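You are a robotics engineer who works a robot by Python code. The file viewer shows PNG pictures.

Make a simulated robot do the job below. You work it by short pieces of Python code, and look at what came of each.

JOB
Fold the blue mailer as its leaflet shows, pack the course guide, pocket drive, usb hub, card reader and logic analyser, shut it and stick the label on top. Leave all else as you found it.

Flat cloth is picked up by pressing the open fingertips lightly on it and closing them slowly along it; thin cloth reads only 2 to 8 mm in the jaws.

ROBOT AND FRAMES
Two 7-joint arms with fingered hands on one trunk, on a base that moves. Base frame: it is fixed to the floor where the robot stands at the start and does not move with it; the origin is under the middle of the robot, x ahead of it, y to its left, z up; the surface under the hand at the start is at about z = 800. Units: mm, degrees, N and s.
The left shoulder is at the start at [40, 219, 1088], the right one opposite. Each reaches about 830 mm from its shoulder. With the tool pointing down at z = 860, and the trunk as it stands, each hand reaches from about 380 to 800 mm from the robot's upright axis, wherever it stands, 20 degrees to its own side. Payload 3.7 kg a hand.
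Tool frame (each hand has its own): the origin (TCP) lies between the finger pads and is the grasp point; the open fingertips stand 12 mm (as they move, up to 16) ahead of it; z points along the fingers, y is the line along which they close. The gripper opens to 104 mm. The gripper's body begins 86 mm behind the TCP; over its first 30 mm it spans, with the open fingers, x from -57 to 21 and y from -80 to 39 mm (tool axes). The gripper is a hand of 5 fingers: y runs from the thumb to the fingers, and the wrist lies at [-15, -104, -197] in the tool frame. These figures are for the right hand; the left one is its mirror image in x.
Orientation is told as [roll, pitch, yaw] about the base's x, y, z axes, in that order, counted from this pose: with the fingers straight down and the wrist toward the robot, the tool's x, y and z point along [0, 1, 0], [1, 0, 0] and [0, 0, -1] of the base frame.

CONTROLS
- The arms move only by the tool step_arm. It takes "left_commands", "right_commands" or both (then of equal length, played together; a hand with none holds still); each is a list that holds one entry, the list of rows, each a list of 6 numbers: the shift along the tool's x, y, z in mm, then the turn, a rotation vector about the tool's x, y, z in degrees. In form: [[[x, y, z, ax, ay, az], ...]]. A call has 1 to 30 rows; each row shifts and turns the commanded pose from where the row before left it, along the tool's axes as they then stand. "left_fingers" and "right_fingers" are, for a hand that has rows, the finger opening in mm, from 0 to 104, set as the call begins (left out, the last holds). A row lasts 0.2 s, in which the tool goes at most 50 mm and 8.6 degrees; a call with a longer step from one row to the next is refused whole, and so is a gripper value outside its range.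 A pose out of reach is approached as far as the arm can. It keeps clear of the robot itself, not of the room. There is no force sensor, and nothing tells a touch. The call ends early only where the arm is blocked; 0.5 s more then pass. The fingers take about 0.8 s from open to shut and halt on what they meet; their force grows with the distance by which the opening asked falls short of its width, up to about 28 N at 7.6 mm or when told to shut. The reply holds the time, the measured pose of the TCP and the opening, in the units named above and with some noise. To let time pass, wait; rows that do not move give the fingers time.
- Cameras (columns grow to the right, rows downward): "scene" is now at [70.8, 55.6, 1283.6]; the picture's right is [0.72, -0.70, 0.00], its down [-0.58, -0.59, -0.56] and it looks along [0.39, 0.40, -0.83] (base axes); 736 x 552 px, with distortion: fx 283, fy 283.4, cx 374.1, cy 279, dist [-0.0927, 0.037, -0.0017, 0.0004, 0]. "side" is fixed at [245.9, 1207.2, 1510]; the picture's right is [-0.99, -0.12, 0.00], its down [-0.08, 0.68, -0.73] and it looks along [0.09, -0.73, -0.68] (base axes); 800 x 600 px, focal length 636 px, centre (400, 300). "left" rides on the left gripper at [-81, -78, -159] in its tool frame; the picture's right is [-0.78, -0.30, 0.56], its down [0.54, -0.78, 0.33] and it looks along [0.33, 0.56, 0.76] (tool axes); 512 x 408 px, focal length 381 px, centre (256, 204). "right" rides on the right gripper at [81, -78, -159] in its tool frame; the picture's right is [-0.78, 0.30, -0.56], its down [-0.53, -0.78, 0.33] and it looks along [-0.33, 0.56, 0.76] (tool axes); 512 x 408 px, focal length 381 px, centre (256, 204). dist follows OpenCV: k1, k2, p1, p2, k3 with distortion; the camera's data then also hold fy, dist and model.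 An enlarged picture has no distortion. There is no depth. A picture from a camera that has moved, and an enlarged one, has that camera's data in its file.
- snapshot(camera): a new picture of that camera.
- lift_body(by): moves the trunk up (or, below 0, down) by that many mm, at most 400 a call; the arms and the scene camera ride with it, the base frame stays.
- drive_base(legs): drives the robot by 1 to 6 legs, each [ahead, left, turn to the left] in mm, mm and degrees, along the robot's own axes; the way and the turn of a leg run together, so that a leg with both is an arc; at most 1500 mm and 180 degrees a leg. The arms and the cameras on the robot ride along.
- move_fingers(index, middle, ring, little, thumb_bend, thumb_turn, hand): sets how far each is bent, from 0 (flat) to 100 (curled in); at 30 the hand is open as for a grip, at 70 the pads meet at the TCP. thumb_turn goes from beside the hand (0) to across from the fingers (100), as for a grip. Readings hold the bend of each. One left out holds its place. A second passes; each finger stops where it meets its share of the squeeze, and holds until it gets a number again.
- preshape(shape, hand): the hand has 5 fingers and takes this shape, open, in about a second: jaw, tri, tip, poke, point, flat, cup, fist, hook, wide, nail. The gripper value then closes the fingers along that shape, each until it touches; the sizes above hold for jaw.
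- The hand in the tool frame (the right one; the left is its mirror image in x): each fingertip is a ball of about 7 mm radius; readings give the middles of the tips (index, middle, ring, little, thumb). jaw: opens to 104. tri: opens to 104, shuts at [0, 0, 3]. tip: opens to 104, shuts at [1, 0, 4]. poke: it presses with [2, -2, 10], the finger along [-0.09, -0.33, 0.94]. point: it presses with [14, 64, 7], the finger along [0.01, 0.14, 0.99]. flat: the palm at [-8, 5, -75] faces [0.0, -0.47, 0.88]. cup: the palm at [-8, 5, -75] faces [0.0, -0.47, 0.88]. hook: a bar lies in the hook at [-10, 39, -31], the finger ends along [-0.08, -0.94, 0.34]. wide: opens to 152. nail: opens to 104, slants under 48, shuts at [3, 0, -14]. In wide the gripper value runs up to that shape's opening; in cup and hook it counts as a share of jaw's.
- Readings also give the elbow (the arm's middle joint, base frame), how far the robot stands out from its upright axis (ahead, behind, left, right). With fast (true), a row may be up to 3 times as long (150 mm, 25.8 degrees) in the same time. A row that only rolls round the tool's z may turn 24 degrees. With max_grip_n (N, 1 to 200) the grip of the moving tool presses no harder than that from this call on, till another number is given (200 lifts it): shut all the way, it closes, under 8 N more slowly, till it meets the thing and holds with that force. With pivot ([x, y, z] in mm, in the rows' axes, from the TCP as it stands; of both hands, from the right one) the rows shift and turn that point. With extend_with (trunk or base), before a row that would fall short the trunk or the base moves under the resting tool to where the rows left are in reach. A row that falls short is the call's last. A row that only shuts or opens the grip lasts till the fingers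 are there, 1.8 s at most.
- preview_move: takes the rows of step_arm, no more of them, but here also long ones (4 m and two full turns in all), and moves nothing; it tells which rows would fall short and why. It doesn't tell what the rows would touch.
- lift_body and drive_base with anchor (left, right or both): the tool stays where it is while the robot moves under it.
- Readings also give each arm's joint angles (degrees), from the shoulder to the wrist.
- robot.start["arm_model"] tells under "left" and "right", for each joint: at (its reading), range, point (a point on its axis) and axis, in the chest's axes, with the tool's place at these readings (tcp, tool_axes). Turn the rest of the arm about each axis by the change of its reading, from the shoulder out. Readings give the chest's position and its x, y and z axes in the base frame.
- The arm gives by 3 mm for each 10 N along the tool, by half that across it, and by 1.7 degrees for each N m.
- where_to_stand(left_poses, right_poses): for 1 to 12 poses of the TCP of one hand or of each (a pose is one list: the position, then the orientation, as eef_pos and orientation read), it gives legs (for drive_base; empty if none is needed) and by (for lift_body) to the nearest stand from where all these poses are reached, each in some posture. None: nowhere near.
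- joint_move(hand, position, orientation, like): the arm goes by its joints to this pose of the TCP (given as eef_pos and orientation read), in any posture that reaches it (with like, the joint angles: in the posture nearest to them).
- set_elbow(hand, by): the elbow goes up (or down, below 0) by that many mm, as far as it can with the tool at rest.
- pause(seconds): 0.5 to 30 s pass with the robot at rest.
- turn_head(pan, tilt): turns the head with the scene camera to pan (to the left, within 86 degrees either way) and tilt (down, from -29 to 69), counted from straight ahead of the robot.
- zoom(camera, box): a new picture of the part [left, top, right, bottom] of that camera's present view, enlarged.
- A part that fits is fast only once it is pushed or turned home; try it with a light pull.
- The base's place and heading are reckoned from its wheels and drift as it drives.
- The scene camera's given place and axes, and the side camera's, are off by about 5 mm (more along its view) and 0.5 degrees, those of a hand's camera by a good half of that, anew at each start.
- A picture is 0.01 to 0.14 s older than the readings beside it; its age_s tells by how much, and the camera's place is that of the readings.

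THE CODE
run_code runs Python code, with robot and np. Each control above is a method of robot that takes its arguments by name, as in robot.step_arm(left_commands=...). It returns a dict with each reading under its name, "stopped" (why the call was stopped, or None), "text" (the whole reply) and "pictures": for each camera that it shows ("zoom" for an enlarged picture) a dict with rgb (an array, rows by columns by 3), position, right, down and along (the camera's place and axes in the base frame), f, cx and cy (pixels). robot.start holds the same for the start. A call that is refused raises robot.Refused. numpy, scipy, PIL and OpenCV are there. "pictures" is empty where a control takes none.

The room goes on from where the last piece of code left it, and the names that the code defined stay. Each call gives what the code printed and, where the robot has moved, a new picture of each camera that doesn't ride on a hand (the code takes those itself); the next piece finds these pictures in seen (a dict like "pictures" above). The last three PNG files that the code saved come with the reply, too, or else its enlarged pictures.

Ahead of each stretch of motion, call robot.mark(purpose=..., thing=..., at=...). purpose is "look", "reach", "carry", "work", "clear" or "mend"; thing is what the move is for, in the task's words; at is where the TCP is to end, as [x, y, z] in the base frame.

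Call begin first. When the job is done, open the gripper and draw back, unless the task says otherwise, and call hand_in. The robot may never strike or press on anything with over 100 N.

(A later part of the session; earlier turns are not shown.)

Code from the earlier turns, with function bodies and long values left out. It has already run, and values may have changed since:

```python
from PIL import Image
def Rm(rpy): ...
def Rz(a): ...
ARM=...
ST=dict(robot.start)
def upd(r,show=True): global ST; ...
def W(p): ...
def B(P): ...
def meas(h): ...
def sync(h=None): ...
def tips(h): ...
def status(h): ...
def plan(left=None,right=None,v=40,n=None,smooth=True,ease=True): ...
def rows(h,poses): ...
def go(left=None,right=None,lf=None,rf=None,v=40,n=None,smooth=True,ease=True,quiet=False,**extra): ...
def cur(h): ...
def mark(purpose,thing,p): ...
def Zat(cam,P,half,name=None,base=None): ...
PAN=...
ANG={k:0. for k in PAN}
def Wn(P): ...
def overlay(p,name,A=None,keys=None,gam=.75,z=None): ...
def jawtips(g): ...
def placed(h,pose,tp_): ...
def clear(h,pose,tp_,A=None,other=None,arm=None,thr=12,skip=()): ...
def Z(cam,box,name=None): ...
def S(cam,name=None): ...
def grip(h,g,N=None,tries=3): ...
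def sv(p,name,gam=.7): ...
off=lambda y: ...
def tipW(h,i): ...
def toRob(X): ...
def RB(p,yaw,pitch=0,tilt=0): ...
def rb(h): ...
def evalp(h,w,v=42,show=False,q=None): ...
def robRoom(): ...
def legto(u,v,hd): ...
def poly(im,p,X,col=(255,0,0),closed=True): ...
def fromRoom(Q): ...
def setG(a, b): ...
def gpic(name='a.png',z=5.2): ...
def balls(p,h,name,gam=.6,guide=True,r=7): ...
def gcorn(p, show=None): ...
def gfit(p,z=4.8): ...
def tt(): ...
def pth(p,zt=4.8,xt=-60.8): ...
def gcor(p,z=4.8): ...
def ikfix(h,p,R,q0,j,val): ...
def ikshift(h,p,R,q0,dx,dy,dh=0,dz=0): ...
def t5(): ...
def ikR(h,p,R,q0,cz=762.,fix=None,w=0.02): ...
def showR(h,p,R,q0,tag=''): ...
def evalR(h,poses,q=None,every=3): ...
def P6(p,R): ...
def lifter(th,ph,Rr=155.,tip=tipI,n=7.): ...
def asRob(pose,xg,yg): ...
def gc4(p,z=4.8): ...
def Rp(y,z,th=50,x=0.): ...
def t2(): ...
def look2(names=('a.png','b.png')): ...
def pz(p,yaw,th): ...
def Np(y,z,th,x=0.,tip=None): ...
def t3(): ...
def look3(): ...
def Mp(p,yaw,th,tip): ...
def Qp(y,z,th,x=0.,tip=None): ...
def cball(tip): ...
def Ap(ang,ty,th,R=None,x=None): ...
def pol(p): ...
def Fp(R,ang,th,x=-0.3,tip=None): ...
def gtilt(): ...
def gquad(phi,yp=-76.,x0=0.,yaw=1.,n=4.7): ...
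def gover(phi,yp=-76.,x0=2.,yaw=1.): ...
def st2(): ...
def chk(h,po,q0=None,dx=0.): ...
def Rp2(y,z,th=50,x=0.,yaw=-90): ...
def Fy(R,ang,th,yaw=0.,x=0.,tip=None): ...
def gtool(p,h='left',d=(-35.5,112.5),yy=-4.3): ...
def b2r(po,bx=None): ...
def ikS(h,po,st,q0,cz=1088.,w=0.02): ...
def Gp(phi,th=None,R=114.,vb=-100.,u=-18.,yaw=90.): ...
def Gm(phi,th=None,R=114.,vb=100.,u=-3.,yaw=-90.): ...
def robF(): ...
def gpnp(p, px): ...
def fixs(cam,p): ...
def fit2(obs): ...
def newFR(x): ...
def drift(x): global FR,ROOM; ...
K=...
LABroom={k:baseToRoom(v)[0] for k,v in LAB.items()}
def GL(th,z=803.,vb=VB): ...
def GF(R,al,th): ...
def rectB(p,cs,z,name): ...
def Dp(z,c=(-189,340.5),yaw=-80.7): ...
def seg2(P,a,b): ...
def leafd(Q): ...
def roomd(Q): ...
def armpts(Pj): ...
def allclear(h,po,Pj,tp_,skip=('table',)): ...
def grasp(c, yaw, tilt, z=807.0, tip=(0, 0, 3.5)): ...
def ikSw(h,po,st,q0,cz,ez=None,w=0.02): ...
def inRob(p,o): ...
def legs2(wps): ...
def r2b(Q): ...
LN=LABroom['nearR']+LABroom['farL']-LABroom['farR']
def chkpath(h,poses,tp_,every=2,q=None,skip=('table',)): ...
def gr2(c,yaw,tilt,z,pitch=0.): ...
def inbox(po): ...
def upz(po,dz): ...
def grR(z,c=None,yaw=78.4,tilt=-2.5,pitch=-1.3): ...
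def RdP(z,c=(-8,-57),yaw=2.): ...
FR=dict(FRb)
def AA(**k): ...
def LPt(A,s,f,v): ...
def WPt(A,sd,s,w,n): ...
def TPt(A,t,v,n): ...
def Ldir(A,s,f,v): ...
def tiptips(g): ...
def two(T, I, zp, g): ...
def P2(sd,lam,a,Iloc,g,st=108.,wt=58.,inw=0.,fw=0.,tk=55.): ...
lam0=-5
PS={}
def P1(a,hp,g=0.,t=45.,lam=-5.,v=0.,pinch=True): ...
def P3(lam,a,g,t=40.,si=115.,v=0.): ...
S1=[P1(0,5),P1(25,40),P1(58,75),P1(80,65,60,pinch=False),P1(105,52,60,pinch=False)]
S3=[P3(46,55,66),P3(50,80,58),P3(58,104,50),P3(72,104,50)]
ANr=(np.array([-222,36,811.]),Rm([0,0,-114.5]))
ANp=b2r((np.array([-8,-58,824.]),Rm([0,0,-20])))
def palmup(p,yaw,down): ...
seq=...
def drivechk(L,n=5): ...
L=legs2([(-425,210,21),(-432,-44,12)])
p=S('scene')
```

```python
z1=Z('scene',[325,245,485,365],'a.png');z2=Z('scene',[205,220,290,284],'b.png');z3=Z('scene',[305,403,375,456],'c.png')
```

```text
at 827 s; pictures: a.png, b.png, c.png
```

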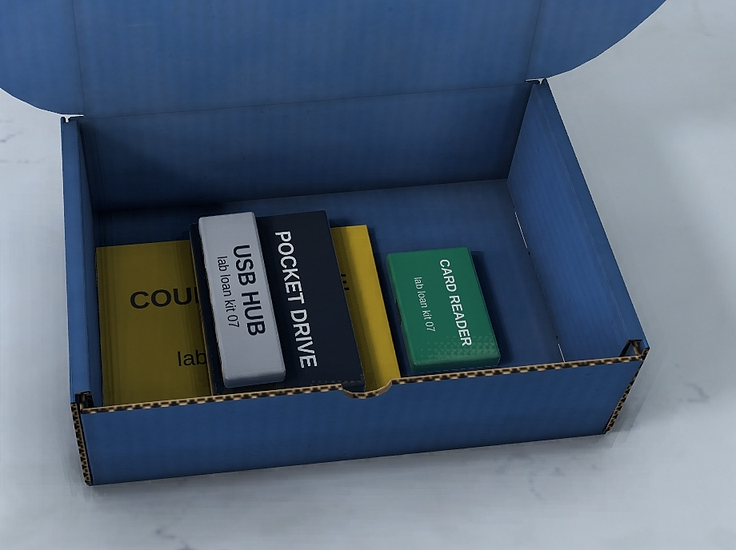

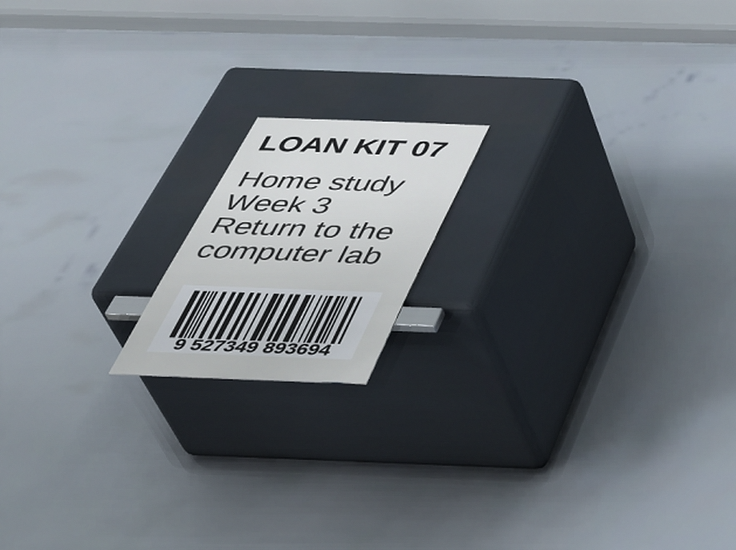

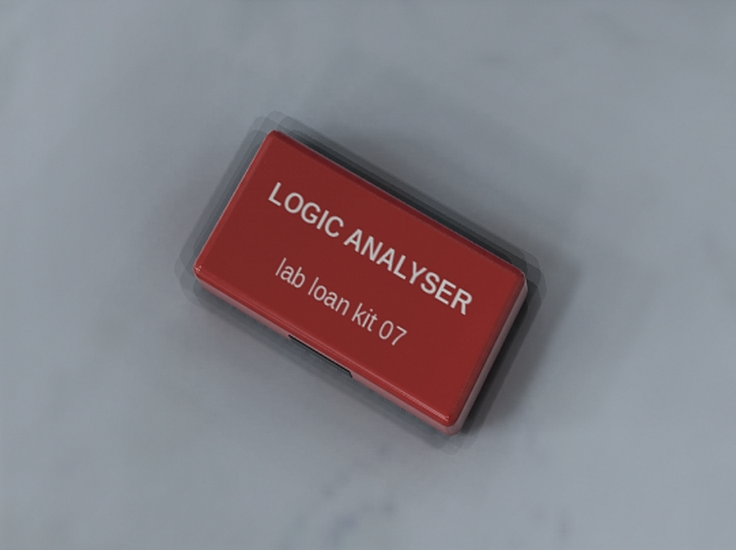

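```python
import inspect
obs=[(z1,(62,118),K['tBL']),(z1,(545,79),K['tBR']),(z1,(89,486),K['bFL']),(z1,(607,434),K['bFR']),(z1,(507,178),K['iBR']),
(z2,(258,117),r2b(LABroom['farL'])),(z2,(490,126),r2b(LABroom['farR'])),(z2,(366,385),r2b(LABroom['nearR'])),(z2,(109,374),r2b(LN))]
x=fit2(obs)
x1=fit2(obs[:5]); x2=fit2(obs[5:])
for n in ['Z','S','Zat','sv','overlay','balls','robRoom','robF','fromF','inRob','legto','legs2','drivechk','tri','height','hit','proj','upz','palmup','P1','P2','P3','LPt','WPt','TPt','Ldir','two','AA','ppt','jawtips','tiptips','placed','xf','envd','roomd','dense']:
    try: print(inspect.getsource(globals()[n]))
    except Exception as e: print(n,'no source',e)
print(PAN.keys(),ANG)
```

```text
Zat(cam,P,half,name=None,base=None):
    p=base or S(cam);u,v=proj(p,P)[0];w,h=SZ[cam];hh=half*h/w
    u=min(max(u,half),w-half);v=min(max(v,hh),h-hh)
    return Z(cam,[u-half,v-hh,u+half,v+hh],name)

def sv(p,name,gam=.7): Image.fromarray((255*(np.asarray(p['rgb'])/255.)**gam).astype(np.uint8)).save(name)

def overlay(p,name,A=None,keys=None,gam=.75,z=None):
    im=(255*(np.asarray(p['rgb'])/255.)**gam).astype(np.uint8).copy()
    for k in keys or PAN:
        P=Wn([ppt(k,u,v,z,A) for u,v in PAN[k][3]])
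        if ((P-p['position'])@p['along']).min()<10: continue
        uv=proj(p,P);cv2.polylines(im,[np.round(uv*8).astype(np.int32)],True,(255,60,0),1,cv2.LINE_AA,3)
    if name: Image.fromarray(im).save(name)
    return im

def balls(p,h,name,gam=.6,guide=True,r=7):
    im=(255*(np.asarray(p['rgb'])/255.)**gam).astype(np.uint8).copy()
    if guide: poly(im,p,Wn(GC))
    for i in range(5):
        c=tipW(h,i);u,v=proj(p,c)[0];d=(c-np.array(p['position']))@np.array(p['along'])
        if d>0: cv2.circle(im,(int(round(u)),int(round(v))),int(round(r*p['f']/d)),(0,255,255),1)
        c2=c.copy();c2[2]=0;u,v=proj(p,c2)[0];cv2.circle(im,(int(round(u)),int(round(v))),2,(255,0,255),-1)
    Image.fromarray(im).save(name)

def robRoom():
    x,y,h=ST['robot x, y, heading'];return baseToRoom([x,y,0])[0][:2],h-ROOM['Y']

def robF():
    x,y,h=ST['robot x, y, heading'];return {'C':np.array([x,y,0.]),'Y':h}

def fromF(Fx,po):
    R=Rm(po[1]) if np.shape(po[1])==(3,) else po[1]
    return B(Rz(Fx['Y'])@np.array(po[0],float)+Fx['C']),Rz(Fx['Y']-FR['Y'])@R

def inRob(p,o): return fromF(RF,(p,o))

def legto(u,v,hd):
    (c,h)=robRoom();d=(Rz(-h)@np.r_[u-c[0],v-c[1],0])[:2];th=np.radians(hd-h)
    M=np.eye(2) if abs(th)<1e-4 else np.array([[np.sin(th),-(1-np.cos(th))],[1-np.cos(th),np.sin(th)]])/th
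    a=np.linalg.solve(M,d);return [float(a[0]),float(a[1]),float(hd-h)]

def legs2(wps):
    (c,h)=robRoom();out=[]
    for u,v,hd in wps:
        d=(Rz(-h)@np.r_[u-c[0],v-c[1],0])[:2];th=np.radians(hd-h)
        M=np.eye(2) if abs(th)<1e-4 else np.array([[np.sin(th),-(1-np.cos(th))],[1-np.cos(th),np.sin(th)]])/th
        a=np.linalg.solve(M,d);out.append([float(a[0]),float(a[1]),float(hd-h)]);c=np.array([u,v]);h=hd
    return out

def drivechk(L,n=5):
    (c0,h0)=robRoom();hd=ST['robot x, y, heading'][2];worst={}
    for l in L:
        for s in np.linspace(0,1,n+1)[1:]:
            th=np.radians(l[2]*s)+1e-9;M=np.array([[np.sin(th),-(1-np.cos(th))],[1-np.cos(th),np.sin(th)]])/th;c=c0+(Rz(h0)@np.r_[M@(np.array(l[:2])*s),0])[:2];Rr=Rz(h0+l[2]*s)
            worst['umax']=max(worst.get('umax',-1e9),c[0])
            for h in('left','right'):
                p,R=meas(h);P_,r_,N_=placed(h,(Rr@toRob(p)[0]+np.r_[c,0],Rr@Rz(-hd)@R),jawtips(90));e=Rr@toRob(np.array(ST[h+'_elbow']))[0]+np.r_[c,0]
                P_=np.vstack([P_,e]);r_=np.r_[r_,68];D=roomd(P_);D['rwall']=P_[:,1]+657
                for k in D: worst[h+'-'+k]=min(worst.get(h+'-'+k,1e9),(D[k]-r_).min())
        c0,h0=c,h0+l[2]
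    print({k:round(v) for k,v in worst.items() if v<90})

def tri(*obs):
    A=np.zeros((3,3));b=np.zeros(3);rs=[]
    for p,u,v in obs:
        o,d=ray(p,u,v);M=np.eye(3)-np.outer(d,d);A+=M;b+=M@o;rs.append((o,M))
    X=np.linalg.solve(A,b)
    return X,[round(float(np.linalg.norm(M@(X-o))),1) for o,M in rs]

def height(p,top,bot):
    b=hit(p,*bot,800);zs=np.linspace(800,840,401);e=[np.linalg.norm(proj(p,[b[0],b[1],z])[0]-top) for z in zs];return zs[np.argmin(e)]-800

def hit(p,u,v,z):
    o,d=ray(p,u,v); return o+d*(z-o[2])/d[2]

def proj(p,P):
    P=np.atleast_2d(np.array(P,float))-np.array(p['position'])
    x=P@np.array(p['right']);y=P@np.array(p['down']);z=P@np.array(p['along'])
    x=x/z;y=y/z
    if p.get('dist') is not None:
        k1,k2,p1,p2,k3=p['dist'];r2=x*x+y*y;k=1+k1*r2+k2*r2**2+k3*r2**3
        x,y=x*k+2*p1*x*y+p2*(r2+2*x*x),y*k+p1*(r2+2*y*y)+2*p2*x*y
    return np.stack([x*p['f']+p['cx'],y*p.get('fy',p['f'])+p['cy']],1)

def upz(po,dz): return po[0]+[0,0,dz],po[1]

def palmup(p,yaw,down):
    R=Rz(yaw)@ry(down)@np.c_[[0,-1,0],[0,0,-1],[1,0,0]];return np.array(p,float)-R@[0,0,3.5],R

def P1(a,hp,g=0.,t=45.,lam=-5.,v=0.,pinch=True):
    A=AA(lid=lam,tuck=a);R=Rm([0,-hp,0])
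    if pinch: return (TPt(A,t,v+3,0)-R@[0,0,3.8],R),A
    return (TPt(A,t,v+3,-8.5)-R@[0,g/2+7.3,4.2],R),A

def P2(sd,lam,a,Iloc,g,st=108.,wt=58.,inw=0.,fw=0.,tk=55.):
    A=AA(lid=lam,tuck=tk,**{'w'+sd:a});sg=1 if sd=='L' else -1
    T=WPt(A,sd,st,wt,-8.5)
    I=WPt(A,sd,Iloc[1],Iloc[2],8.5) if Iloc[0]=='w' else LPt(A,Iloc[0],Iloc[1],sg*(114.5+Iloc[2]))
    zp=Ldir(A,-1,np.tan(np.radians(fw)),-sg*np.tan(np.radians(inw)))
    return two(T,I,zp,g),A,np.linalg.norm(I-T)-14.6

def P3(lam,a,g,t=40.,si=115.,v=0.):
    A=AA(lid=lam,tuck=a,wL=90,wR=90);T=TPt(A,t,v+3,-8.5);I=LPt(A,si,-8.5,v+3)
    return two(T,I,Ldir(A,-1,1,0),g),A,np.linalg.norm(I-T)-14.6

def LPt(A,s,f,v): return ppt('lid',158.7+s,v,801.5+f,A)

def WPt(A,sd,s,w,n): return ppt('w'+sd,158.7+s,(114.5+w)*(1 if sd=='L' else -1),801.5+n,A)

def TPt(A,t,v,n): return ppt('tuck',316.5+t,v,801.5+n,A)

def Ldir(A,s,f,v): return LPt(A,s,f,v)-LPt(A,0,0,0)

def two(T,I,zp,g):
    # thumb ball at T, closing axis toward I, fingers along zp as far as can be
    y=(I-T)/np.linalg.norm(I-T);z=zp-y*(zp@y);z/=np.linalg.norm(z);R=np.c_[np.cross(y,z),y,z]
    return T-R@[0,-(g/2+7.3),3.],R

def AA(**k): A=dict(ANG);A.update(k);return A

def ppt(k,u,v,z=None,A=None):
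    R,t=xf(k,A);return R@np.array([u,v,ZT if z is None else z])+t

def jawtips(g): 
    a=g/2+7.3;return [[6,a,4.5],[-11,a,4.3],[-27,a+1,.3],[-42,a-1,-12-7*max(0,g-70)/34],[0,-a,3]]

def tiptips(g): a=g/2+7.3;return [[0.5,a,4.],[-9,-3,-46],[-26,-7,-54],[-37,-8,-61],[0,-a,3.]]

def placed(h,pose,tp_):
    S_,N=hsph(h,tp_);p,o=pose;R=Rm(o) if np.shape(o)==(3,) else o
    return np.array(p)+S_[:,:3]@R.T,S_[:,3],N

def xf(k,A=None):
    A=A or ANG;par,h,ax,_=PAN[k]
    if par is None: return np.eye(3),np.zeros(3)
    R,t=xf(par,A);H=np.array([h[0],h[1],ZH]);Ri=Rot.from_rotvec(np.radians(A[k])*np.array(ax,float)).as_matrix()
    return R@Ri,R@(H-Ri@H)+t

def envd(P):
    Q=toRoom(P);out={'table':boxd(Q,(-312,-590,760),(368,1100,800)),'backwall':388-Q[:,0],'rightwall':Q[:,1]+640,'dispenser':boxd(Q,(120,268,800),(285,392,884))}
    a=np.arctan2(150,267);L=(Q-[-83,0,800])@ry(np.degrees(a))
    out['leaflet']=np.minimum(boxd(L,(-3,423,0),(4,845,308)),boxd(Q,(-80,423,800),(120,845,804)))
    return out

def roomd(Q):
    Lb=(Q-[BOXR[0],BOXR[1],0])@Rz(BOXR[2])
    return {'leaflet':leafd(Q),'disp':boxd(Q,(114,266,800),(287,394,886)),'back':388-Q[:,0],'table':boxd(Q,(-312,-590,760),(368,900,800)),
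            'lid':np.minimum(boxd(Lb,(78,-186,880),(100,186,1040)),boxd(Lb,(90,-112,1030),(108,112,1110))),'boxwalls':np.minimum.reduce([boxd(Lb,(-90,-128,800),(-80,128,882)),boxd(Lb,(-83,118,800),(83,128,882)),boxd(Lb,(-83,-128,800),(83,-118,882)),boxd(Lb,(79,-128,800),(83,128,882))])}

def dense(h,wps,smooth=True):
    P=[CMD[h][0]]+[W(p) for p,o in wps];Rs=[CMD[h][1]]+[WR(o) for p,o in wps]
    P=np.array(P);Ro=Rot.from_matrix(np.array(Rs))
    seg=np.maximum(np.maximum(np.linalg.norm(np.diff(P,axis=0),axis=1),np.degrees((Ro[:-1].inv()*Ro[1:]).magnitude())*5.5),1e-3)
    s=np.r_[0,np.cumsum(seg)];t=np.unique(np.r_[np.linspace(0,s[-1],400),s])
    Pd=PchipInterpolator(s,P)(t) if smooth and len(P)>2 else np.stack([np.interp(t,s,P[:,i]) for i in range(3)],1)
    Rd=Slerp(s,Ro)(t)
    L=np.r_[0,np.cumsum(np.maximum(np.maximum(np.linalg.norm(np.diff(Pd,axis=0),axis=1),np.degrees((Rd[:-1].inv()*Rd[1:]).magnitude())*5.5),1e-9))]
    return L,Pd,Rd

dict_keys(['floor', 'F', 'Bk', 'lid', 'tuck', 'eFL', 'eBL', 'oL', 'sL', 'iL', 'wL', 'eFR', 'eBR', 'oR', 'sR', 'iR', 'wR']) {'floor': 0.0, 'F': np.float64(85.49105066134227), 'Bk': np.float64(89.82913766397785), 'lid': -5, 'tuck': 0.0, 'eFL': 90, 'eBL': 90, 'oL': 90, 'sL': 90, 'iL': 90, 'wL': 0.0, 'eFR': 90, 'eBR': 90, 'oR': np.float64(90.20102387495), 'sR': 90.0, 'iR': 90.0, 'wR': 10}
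at 827 s; pictures: none, as the robot has not moved
```

```python
x=fit2(obs)
x1=fit2(obs[:5]); x2=fit2(obs[5:])
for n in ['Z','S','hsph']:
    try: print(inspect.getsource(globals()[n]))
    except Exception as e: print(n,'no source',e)
sv(z1,'a1.png');sv(z2,'a2.png');sv(z3,'a3.png')
```

```text
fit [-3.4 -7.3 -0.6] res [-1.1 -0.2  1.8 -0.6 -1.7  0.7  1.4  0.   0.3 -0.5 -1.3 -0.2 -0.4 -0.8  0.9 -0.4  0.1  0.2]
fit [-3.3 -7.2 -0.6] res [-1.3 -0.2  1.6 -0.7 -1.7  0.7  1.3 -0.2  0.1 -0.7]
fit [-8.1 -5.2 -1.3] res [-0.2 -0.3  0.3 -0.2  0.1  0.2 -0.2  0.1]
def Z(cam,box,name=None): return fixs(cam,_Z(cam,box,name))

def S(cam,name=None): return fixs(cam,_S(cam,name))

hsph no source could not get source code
at 827 s; pictures: a1.png, a2.png, a3.png
```

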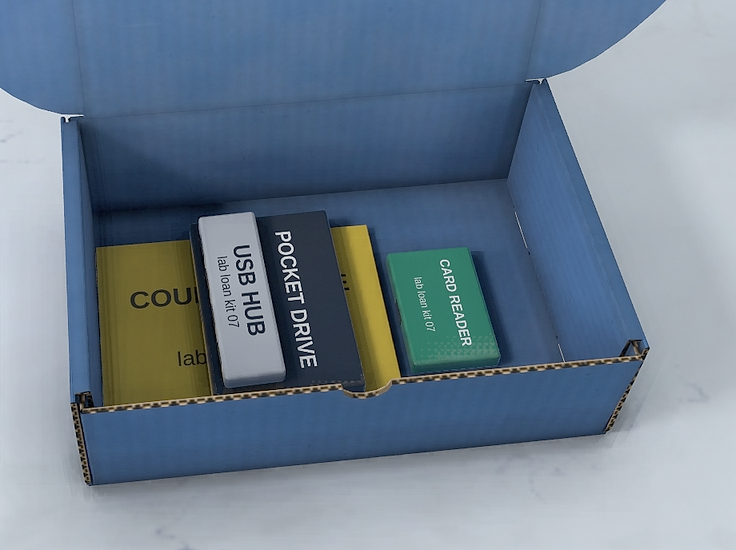

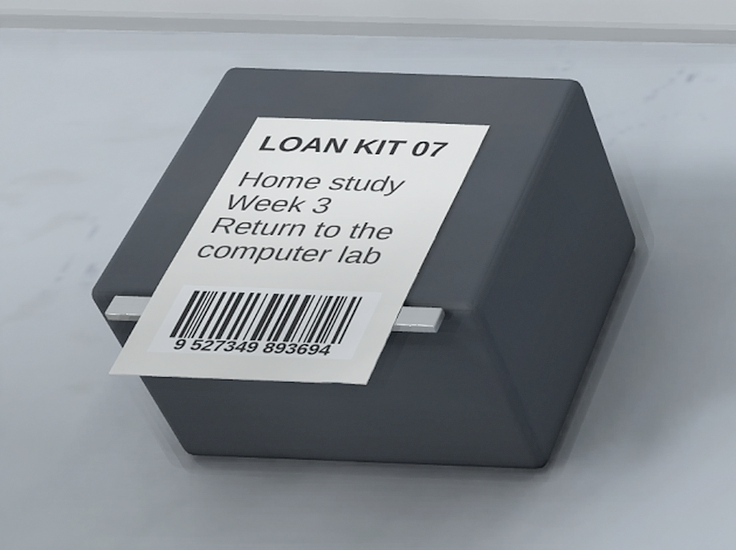

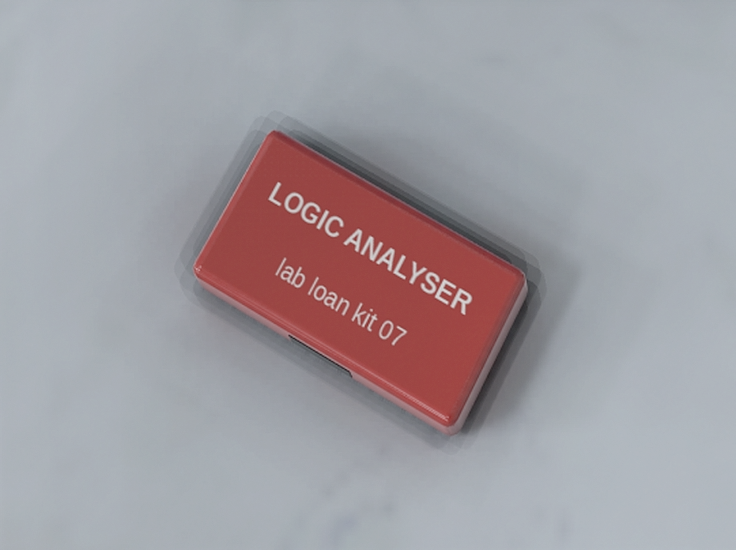

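```python
drift(x);FRb=dict(FR);RF=robF()
Qa=rectB(z3,[(273,129),(526,269),(450,425),(194,274)],811.5,'an')
Qr=rectB(z1,[(386,254),(466,247),(500,354),(412,364)],813,'reader')
print('robot in box frame',B([*ST['robot x, y, heading'][:2],0]),ST['robot x, y, heading'][2]-FR['Y'])
status('left');status('right')
print({k:ST[k] for k in ST if 'chest' in k})
p=S('scene','s.png');p=S('side','sd.png')
```

```text
room stand (array([-437.6,  -32.5]), np.float64(11.80662760456307))
an centre [-239.5  142.7  811.5] edges [54.4 27.8 54.1 27.3] dirs [-122.2  147.2   57.3  -32.1]
reader centre [ -6.7 -59.1 813. ] edges [43.4 67.  45.  68. ] dirs [ -90.2 -178.7   91.1   -0.1]
robot in box frame [-461.9  104.5    0. ] 3.821772023706096
left: tcp[-143.7  369.2  994.4] rpy[ -0.1   0.1 -51.2] d(meas-cmd)[-0.9  1.3  0.5] dang[-0.  0.  0.] gap 85.5 q[100.  88. -94. 134. 101. -58. -10.] elbow[-424.  644. 1165.]
   index [-116.8  327.   990. ] mid [-103.4  336.7  990.2] thumb [-175.3  408.   991.5] | tool [-5.5, 49.8, 4.3] [-0.3, -50.0, 3.0]
right: tcp[-208.3 -285.3  995.4] rpy[ 0.2  0.2 48.7] d(meas-cmd)[-1.5 -0.7  1.8] dang[ 0.   0.  -0.2] gap 82.6 q[ 69. 128. -74. 129. 129. -57. -54.] elbow[-555. -384. 1229.]
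   index [-180.9 -245.6  990.8] mid [-168.8 -257.1  991.3] thumb [-241.3 -321.   992.5] | tool [5.6, 47.9, 4.5] [1.2, -48.6, 3.1]
{'chest position': [2.8, -37.4, 1162.8], 'chest axes': [[0.9111, 0.4122, 0.0006], [-0.4122, 0.9111, 0.0003], [-0.0004, -0.0005, 1.0]]}
at 827 s; pictures: s.png, sd.png
```

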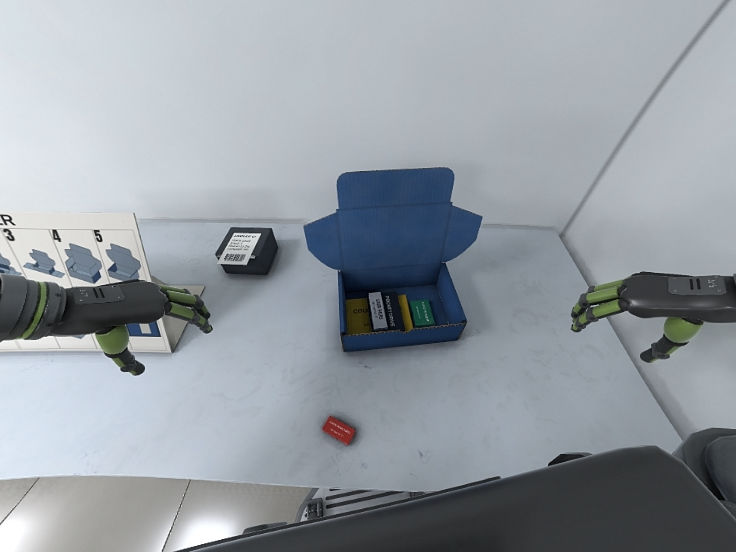

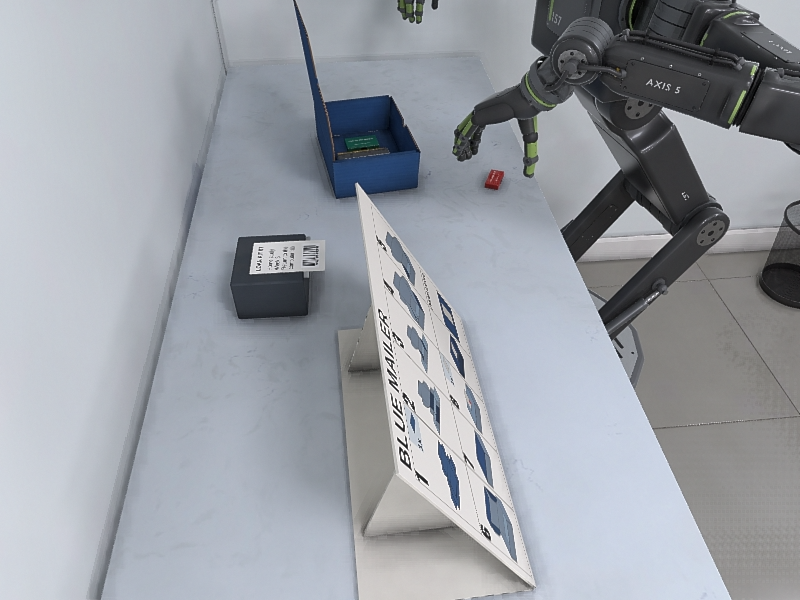

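```python
ca=Qa.mean(0);cr=Qr.mean(0)
for yaw in(-122.5,-32.5):
    print('yaw',yaw)
    G=(np.array([ca[0],ca[1],812.]),Rm([0,0,yaw]))
    pl=plan(left=[upz(G,70),G])
    chkpath('left',pl['left'],jawtips(72),every=3)
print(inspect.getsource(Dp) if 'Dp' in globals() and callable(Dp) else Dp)
print(ARM['left']['rng'])
```

```text
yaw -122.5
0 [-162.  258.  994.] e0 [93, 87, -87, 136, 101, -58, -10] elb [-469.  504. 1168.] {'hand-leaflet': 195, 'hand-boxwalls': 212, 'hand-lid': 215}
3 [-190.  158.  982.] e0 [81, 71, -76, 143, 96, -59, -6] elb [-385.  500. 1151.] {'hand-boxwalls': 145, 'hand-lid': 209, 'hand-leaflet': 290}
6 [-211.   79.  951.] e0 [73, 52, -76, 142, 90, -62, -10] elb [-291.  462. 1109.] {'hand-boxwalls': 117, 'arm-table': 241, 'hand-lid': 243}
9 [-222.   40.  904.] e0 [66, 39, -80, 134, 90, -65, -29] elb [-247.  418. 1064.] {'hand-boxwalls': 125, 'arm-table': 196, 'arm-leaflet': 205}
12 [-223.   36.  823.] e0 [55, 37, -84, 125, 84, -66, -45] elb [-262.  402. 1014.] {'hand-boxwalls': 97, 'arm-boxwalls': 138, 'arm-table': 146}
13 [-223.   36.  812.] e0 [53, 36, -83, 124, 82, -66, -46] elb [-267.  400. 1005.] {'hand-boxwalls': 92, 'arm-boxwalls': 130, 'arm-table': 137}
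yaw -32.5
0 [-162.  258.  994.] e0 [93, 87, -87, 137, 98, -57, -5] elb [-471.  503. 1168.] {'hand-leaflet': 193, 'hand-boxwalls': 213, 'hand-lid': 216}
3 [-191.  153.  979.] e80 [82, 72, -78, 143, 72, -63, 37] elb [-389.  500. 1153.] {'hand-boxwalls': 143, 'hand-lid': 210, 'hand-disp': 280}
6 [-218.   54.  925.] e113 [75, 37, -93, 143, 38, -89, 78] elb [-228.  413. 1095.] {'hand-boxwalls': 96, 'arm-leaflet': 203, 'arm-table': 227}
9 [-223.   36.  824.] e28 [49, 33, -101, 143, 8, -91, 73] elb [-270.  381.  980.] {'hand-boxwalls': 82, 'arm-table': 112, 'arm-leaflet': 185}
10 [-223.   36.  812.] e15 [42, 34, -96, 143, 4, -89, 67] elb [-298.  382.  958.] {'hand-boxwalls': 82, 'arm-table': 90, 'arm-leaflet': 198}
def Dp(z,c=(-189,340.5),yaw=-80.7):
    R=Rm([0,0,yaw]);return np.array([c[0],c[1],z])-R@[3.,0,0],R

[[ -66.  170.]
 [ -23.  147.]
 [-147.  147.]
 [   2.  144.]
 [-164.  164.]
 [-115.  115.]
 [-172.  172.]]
at 827 s; pictures: none, as the robot has not moved
```

```python
Ra=Rm([0,0,-122.5]);Ga=(np.array([ca[0],ca[1],812.5])-Ra@[2.,0,0],Ra)
mark('reach','logic analyser',Ga[0])
go(left=[(Ga[0]+[12,35,110],Rm([0,0,-108])),upz(Ga,22)],lf=74,v=42,max_grip_n=16)
print(tips('left'))
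p=S('left');balls(p,'left','l.png',guide=False)
z=Zat('scene',W([ca[0],ca[1],815]),55);balls(z,'left','z.png',guide=False)
z=Zat('side',W([ca[0],ca[1],815]),55);balls(z,'left','z2.png',guide=False)
```

```text
left: tcp[-242.1  139.4  835. ] rpy[   0.    -0.3 -122.6] d(meas-cmd)[-0.9 -4.4  0.5] dang[-0.3  0.2 -0.1] gap 75.5 q[  77.   34. -105.  126.   92.  -48.  -42.] elbow[-181.  509. 1095.]
   index [-270.5  105.6  831.5] mid [-257.3   96.3  830.6] thumb [-218.1  177.2  831.7] | tool [-5.8, 43.8, 3.7] [-0.2, -44.8, 3.1]
[[-270.5  105.6  831.5]
 [-257.3   96.3  830.6]
 [-243.3   86.4  835.5]
 [-230.3   77.5  849.2]
 [-218.1  177.2  831.7]]
at 830 s; pictures: scene, side, l.png, z.png, z2.png
```

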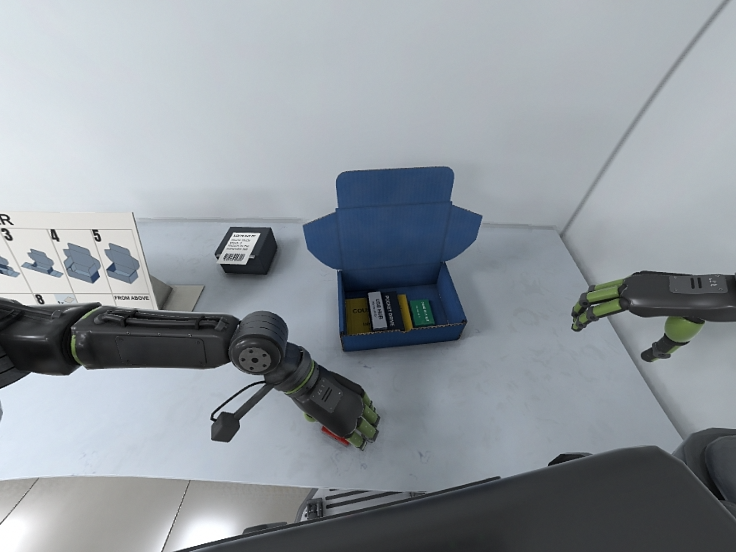

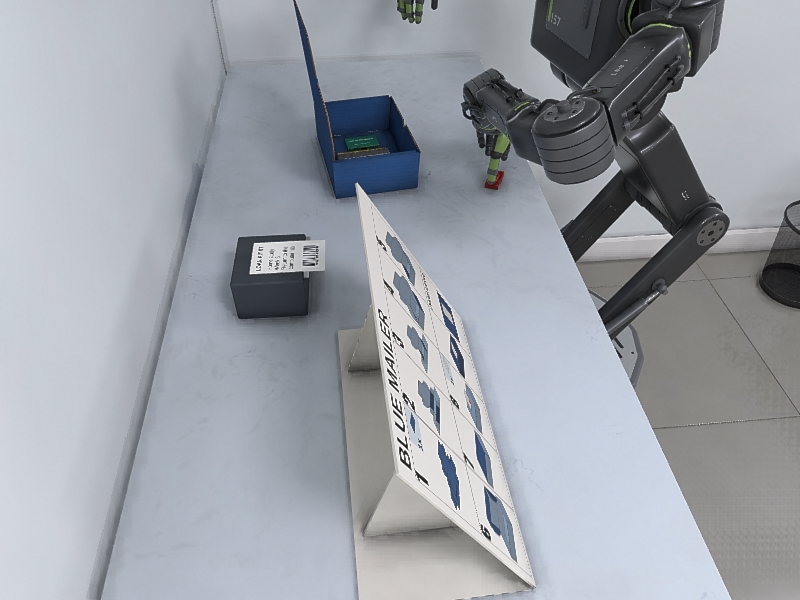

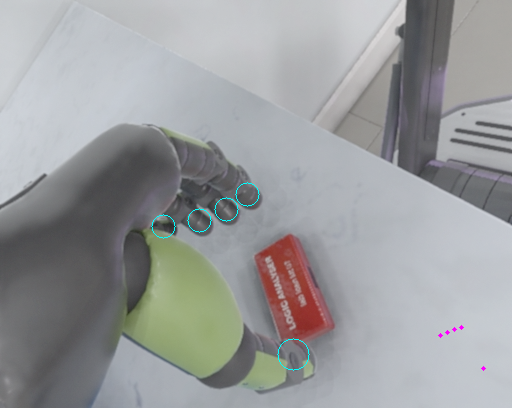

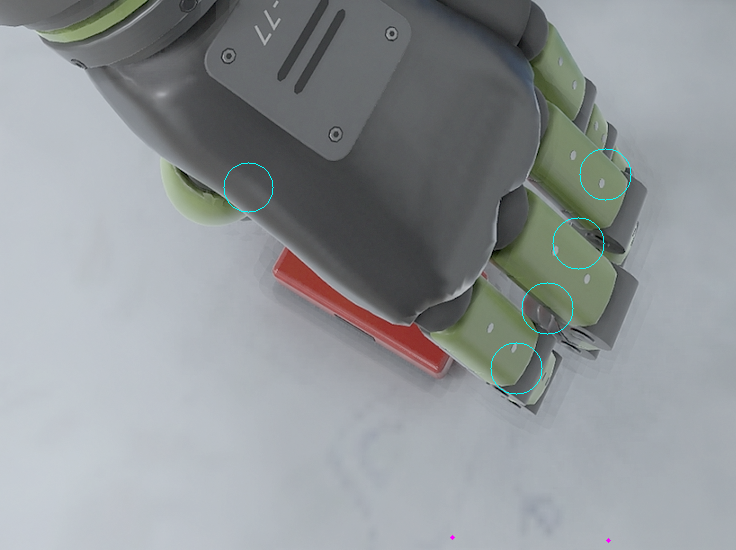

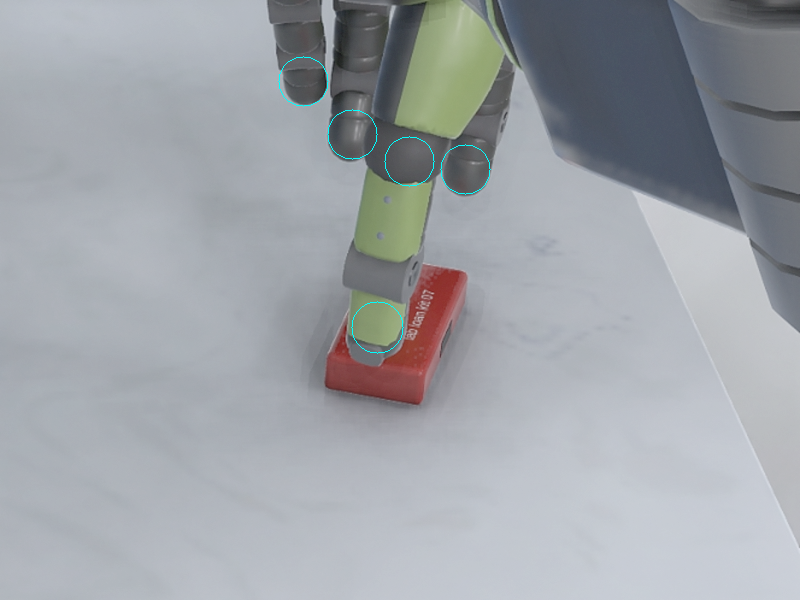

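```python
zl=Z('left',[215,215,375,343+20]);sv(zl,'l.png')
im=np.asarray(zl['rgb']).copy();poly(im,zl,Wn(Qa));Image.fromarray(im).save('l2.png');print(im.shape)
```

```text
(408, 512, 3)
at 830 s; pictures: l.png, l2.png
```

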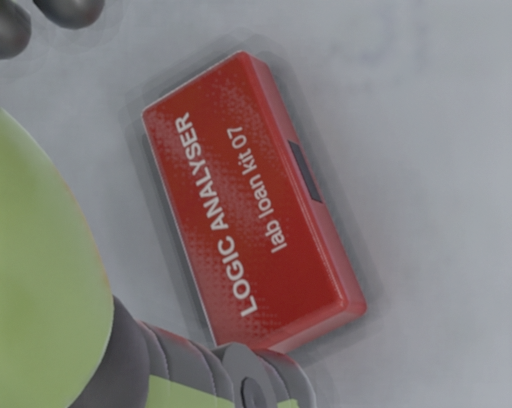

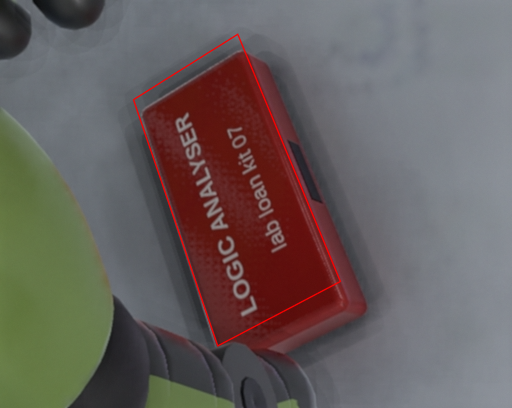

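```python
Qb=rectB(zl,[(141,112),(244,50),(348,304),(225,364)],811.5,'an')
cb=Qb.mean(0);tgt=np.r_[cb[:2],812.3]-Ra@[2.,0,0]
m=B(meas('left')[0]);d=tgt-m;print('shift',d)
pc,Rc_=cur('left')
go(left=[(pc+d*[.9,.9,.5],Ra),(pc+d*[1,1,1],Ra)],v=14)
print(tips('left'))
```

```text
an centre [-237.6  146.1  811.5] edges [26.9 54.2 26.8 54.3] dirs [ 146.4   57.   -33.3 -122.8]
shift [  2.8   7.8 -22.7]
left: tcp[-238.5  149.1  812.3] rpy[   0.    -0.4 -122.6] d(meas-cmd)[-0.1 -2.6  0.5] dang[-0.3  0.2 -0.1] gap 75.2 q[  74.   36. -107.  124.   91.  -47.  -46.] elbow[-190.  512. 1085.]
   index [-267.   115.3  808.9] mid [-253.8  105.9  808. ] thumb [-214.6  186.9  808.9] | tool [-5.8, 43.8, 3.7] [-0.2, -44.8, 3.1]
[[-267.   115.3  808.9]
 [-253.8  105.9  808. ]
 [-239.8   96.1  812.9]
 [-226.8   87.2  826.6]
 [-214.6  186.9  808.9]]
at 831 s; pictures: scene, side
```

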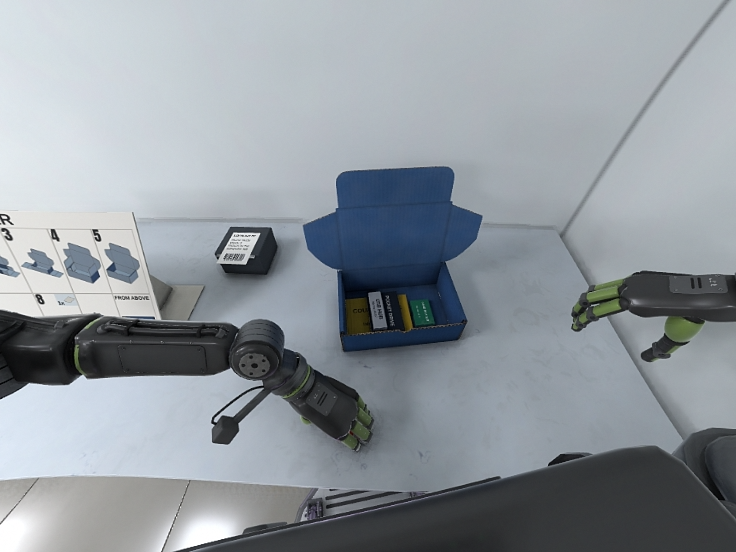

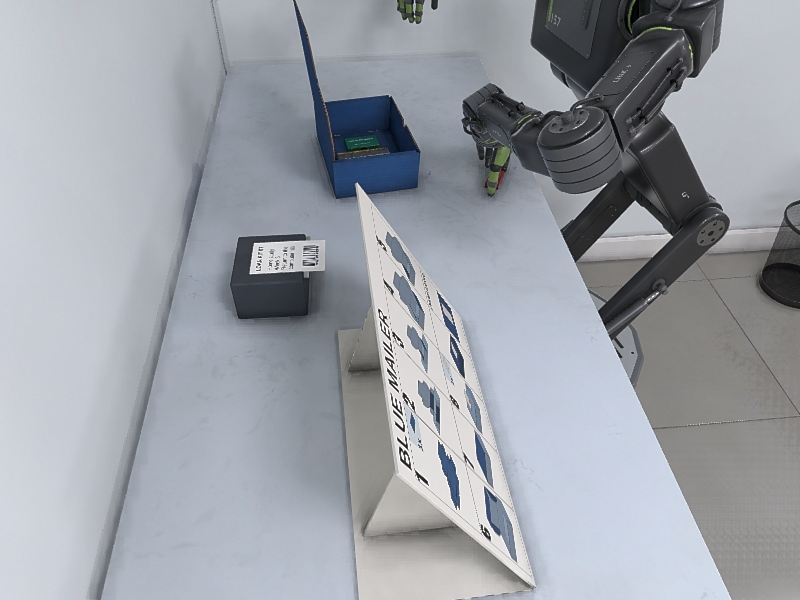

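```python
grip('left',42,16);status('left');print(tips('left'))
p=S('left');balls(p,'left','l.png',guide=False)
z=Zat('side',W([ca[0],ca[1],815]),40);balls(z,'left','z2.png',guide=False)
```

```text
left gap 51.8 t 831.6 [[-5.9, 32.1, 3.4], [11.4, 32.4, 4.3], [28.4, 28.3, -0.5], [42.1, 30.4, -12.3], [0.2, -36.0, 3.7]]
left: tcp[-238.7  149.2  812.4] rpy[   0.1   -0.2 -122.5] d(meas-cmd)[-0.3 -2.4  0.6] dang[-0.2  0.   0. ] gap 51.8 q[  75.   36. -107.  125.   91.  -47.  -46.] elbow[-190.  515. 1083.]
   index [-260.9  125.3  809.1] mid [-246.5  115.8  808.2] thumb [-219.2  179.5  808.6] | tool [-5.9, 32.1, 3.4] [0.2, -36.0, 3.7]
[[-260.9  125.3  809.1]
 [-246.5  115.8  808.2]
 [-229.9  110.1  813. ]
 [-219.5  101.   824.9]
 [-219.2  179.5  808.6]]
at 832 s; pictures: scene, side, l.png, z2.png
```

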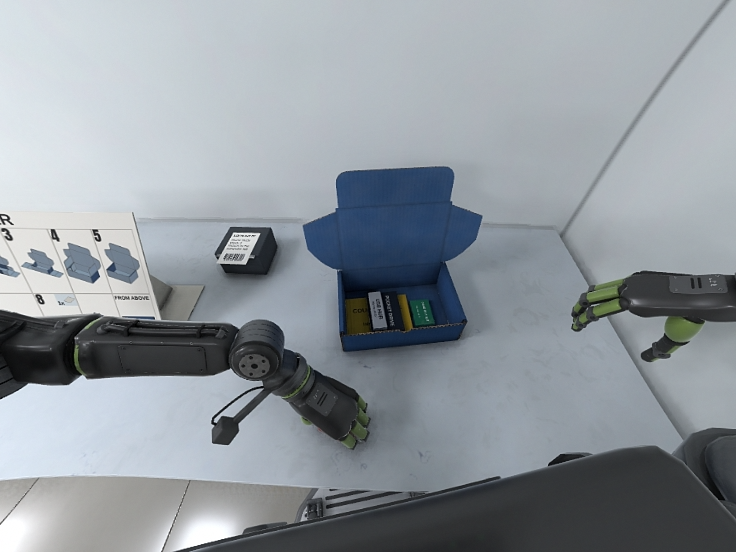

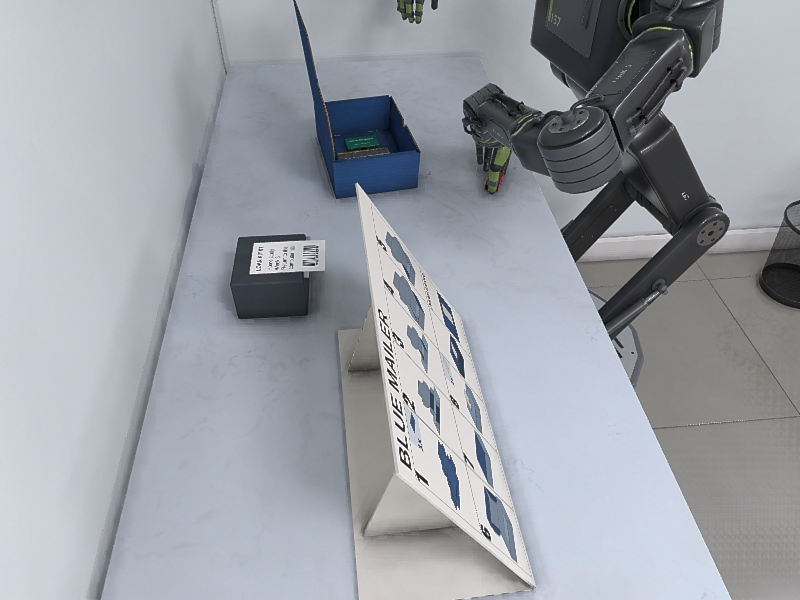

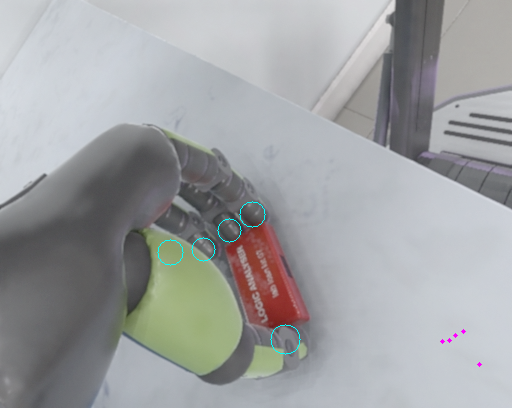

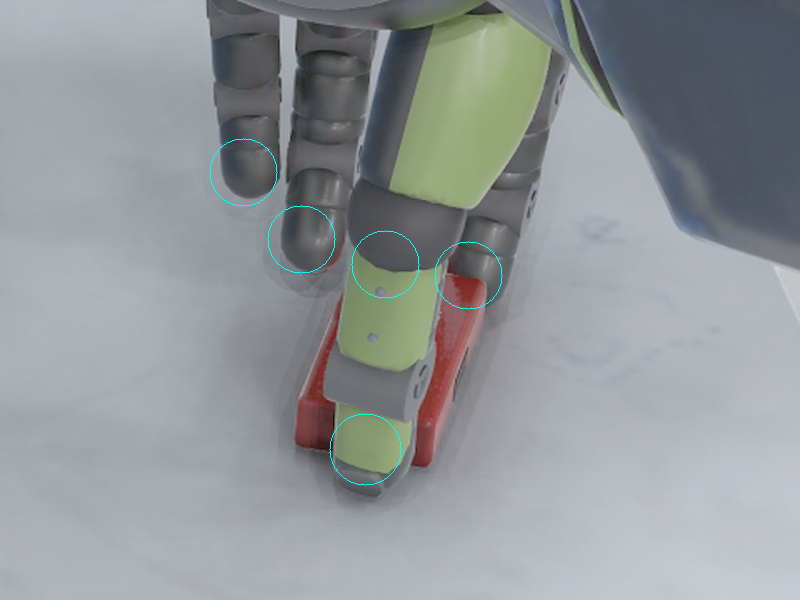

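```python
A0=AA(lid=-5,wR=8)
for yaw in(0,-10,-20,-30,-45):
    R=Rm([0,0,yaw]);Pp=(np.array([-7,-59,825.8])-R@[2.,-2,0],R)
    print(yaw,clear('left',Pp,jawtips(64),A0,thr=25,skip=('table','floor')))
R=Rm([0,0,-15]);Pp=(np.array([-7,-59,825.8])-R@[2.,-2,0],R)
pc,Rc_=cur('left')
wps=[(pc+[0,0,40],Rc_),(np.array([-190,105,925.]),Rm([0,0,-98])),(np.array([-70,-10,945.]),Rm([0,0,-40])),(Pp[0]+[-2,0,85],R),upz(Pp,12)]
pl=plan(left=wps,v=36);print(len(pl['left']))
chkpath('left',pl['left'],jawtips(52),every=2)
print(robot.preview_move(left_commands=[rows('left',pl['left'][:30])])['text'][:300])
```

```text
0 {'F:thumb': 20, 'Bk:middle': 24, 'Bk:ring': 25}
-10 {'F:thumb': 20, 'Bk:ring': 21, 'Bk:middle': 23, 'lid:ring': 24}
-20 {'Bk:ring': 19, 'F:thumb': 22, 'Bk:little': 23, 'lid:ring': 23, 'lid:little': 24, 'Bk:middle': 25, 'iR:index': 25}
-30 {'iR:index': 18, 'Bk:ring': 19, 'Bk:little': 20, 'lid:little': 21, 'sR:index': 21, 'lid:ring': 22, 'eBR:index': 22, 'oR:index': 24, 'F:thumb': 25}
-45 {'iR:index': 10, 'eBR:index': 13, 'sR:index': 14, 'oR:index': 16, 'Bk:little': 18, 'iR:middle': 18, 'iR:indextip': 18, 'lid:little': 19, 'eBR:indextip': 21, 'eBR:middle': 22, 'Bk:ring': 23, 'Bk:littletip': 23, 'sR:middle': 23, 'oR:middle': 24, 'oR:indextip': 24}
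22
0 [-223.   45.  826.] e0 [68, 39, -97, 126, 89, -56, -46] elb [-243.  414. 1062.] {'hand-boxwalls': 100, 'arm-boxwalls': 144, 'arm-table': 175}
2 [-216.   40.  879.] e0 [66, 40, -84, 131, 89, -63, -34] elb [-248.  417. 1060.] {'hand-boxwalls': 112, 'arm-boxwalls': 188, 'arm-table': 192}
4 [-182.   16.  918.] e0 [69, 35, -79, 130, 86, -64, -16] elb [-225.  400. 1069.] {'hand-boxwalls': 85, 'arm-leaflet': 188, 'arm-table': 201}
6 [-151.   -7.  930.] e0 [71, 30, -78, 128, 78, -64, 0] elb [-206.  382. 1074.] {'hand-boxwalls': 67, 'arm-leaflet': 177, 'hand-lid': 196}
8 [-123.  -28.  937.] e0 [73, 26, -79, 125, 69, -66, 17] elb [-188.  361. 1080.] {'hand-boxwalls': 53, 'hand-lid': 167, 'arm-leaflet': 169}
10 [-94. -49. 941.] e0 [76, 20, -81, 122, 61, -68, 33] elb [-169.  335. 1090.] {'hand-boxwalls': 49, 'hand-lid': 137, 'arm-leaflet': 166}
12 [-64. -71. 944.] e0 [79, 14, -84, 116, 55, -72, 48] elb [-150.  304. 1106.] {'hand-boxwalls': 51, 'hand-lid': 108, 'arm-leaflet': 172}
14 [-33. -92. 945.] e0 [83, 7, -87, 109, 52, -75, 61] elb [-136.  268. 1124.] {'hand-boxwalls': 53, 'hand-lid': 80, 'arm-lid': 184}
16 [  10. -119.  935.] e0 [85, -2, -90, 96, 50, -77, 71] elb [-126.  220. 1131.] {'hand-lid': 44, 'hand-boxwalls': 46, 'arm-lid': 160}
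18 [  36. -134.  907.] e0 [82, -9, -92, 85, 46, -80, 79] elb [-126.  181. 1116.] {'hand-lid': 22, 'hand-boxwalls': 38, 'arm-lid': 145}
20 [  37. -134.  848.] e0 [72, -9, -92, 81, 36, -77, 77] elb [-138.  178. 1064.] {'hand-lid': 20, 'hand-boxwalls': 21, 'arm-boxwalls': 116}
21 [  37. -133.  838.] e0 [69, -9, -91, 80, 33, -78, 76] elb [-143.  177. 1050.] {'hand-boxwalls': 19, 'hand-lid': 21, 'arm-boxwalls': 106}
every row is in reach
left fingertips at the last pose, as now bent (base frame): [[518.0, -37.0, 834.0], [517.0, -20.0, 834.0], [511.0, -3.0, 838.0], [512.0, 11.0, 850.0], [450.0, -37.0, 835.0]]
at 832 s; pictures: scene, side
```

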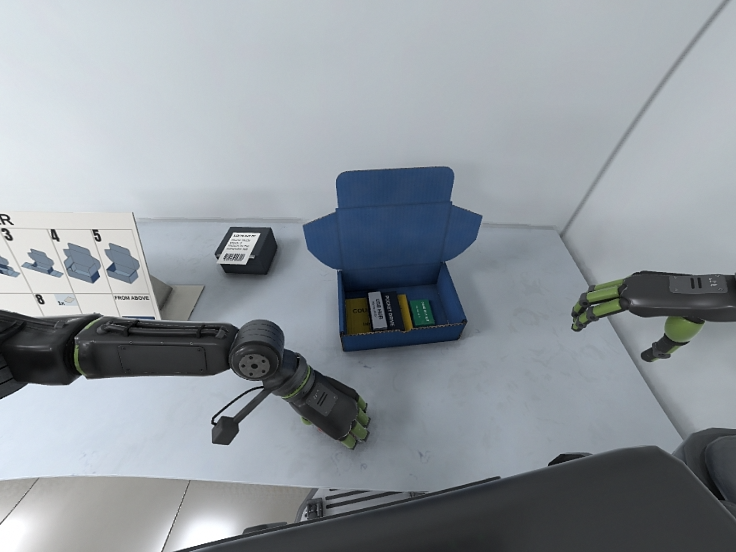

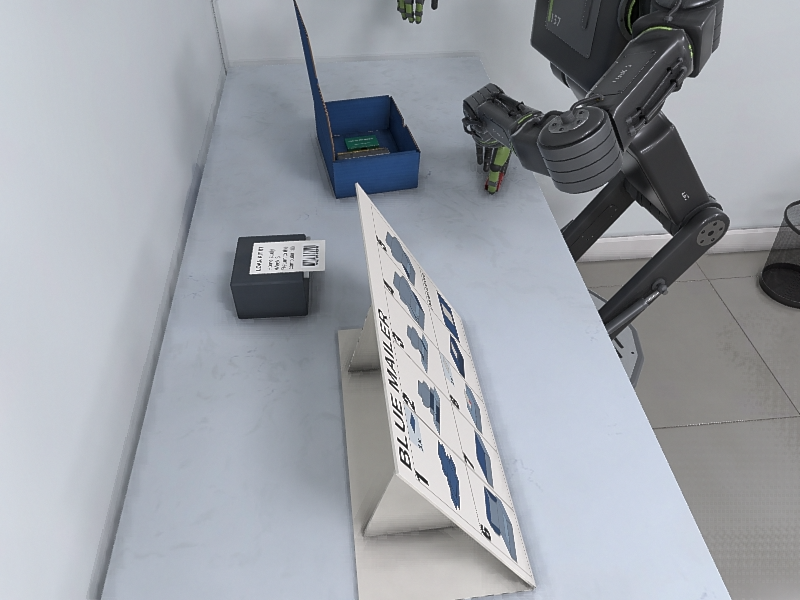

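```python
R=Rm([0,0,-8]);Pp=(np.array([-7,-59,825.8])-R@[2.,-2,0],R)
wps=[(pc+[0,0,40],Rc_),(np.array([-190,105,922.]),Rm([0,0,-98])),(np.array([-70,-10,938.]),Rm([0,0,-34])),(Pp[0]+[-3,0,85],R),upz(Pp,9)]
mark('carry','logic analyser',Pp[0])
go(left=wps,v=36);print(tips('left'))
p=S('left');sv(p,'l.png')
z=Zat('scene',W([-7,-59,820]),60);sv(z,'z.png')
z=Zat('side',W([-7,-59,830]),50);sv(z,'z2.png')
```

```text
left: tcp[ -7.8 -62.6 834. ] rpy[ 0.2 -0.1 -8. ] d(meas-cmd)[-2.5 -1.4 -0.8] dang[ 0.2 -0.1  0. ] gap 48.0 q[ 69. -12. -93.  78.  33. -81.  83.] elbow[-145.  261. 1052.]
   index [ 22.8 -72.8 830.4] mid [ 23.8 -55.2 830.4] thumb [-41.6 -57.9 831.5] | tool [-5.8, 31.7, 3.6] [0.0, -34.1, 2.4]
[[ 22.8 -72.8 830.4]
 [ 23.8 -55.2 830.4]
 [ 19.8 -38.8 834.4]
 [ 23.2 -24.9 845.9]
 [-41.6 -57.9 831.5]]
at 837 s; pictures: scene, side, l.png, z.png, z2.png
```

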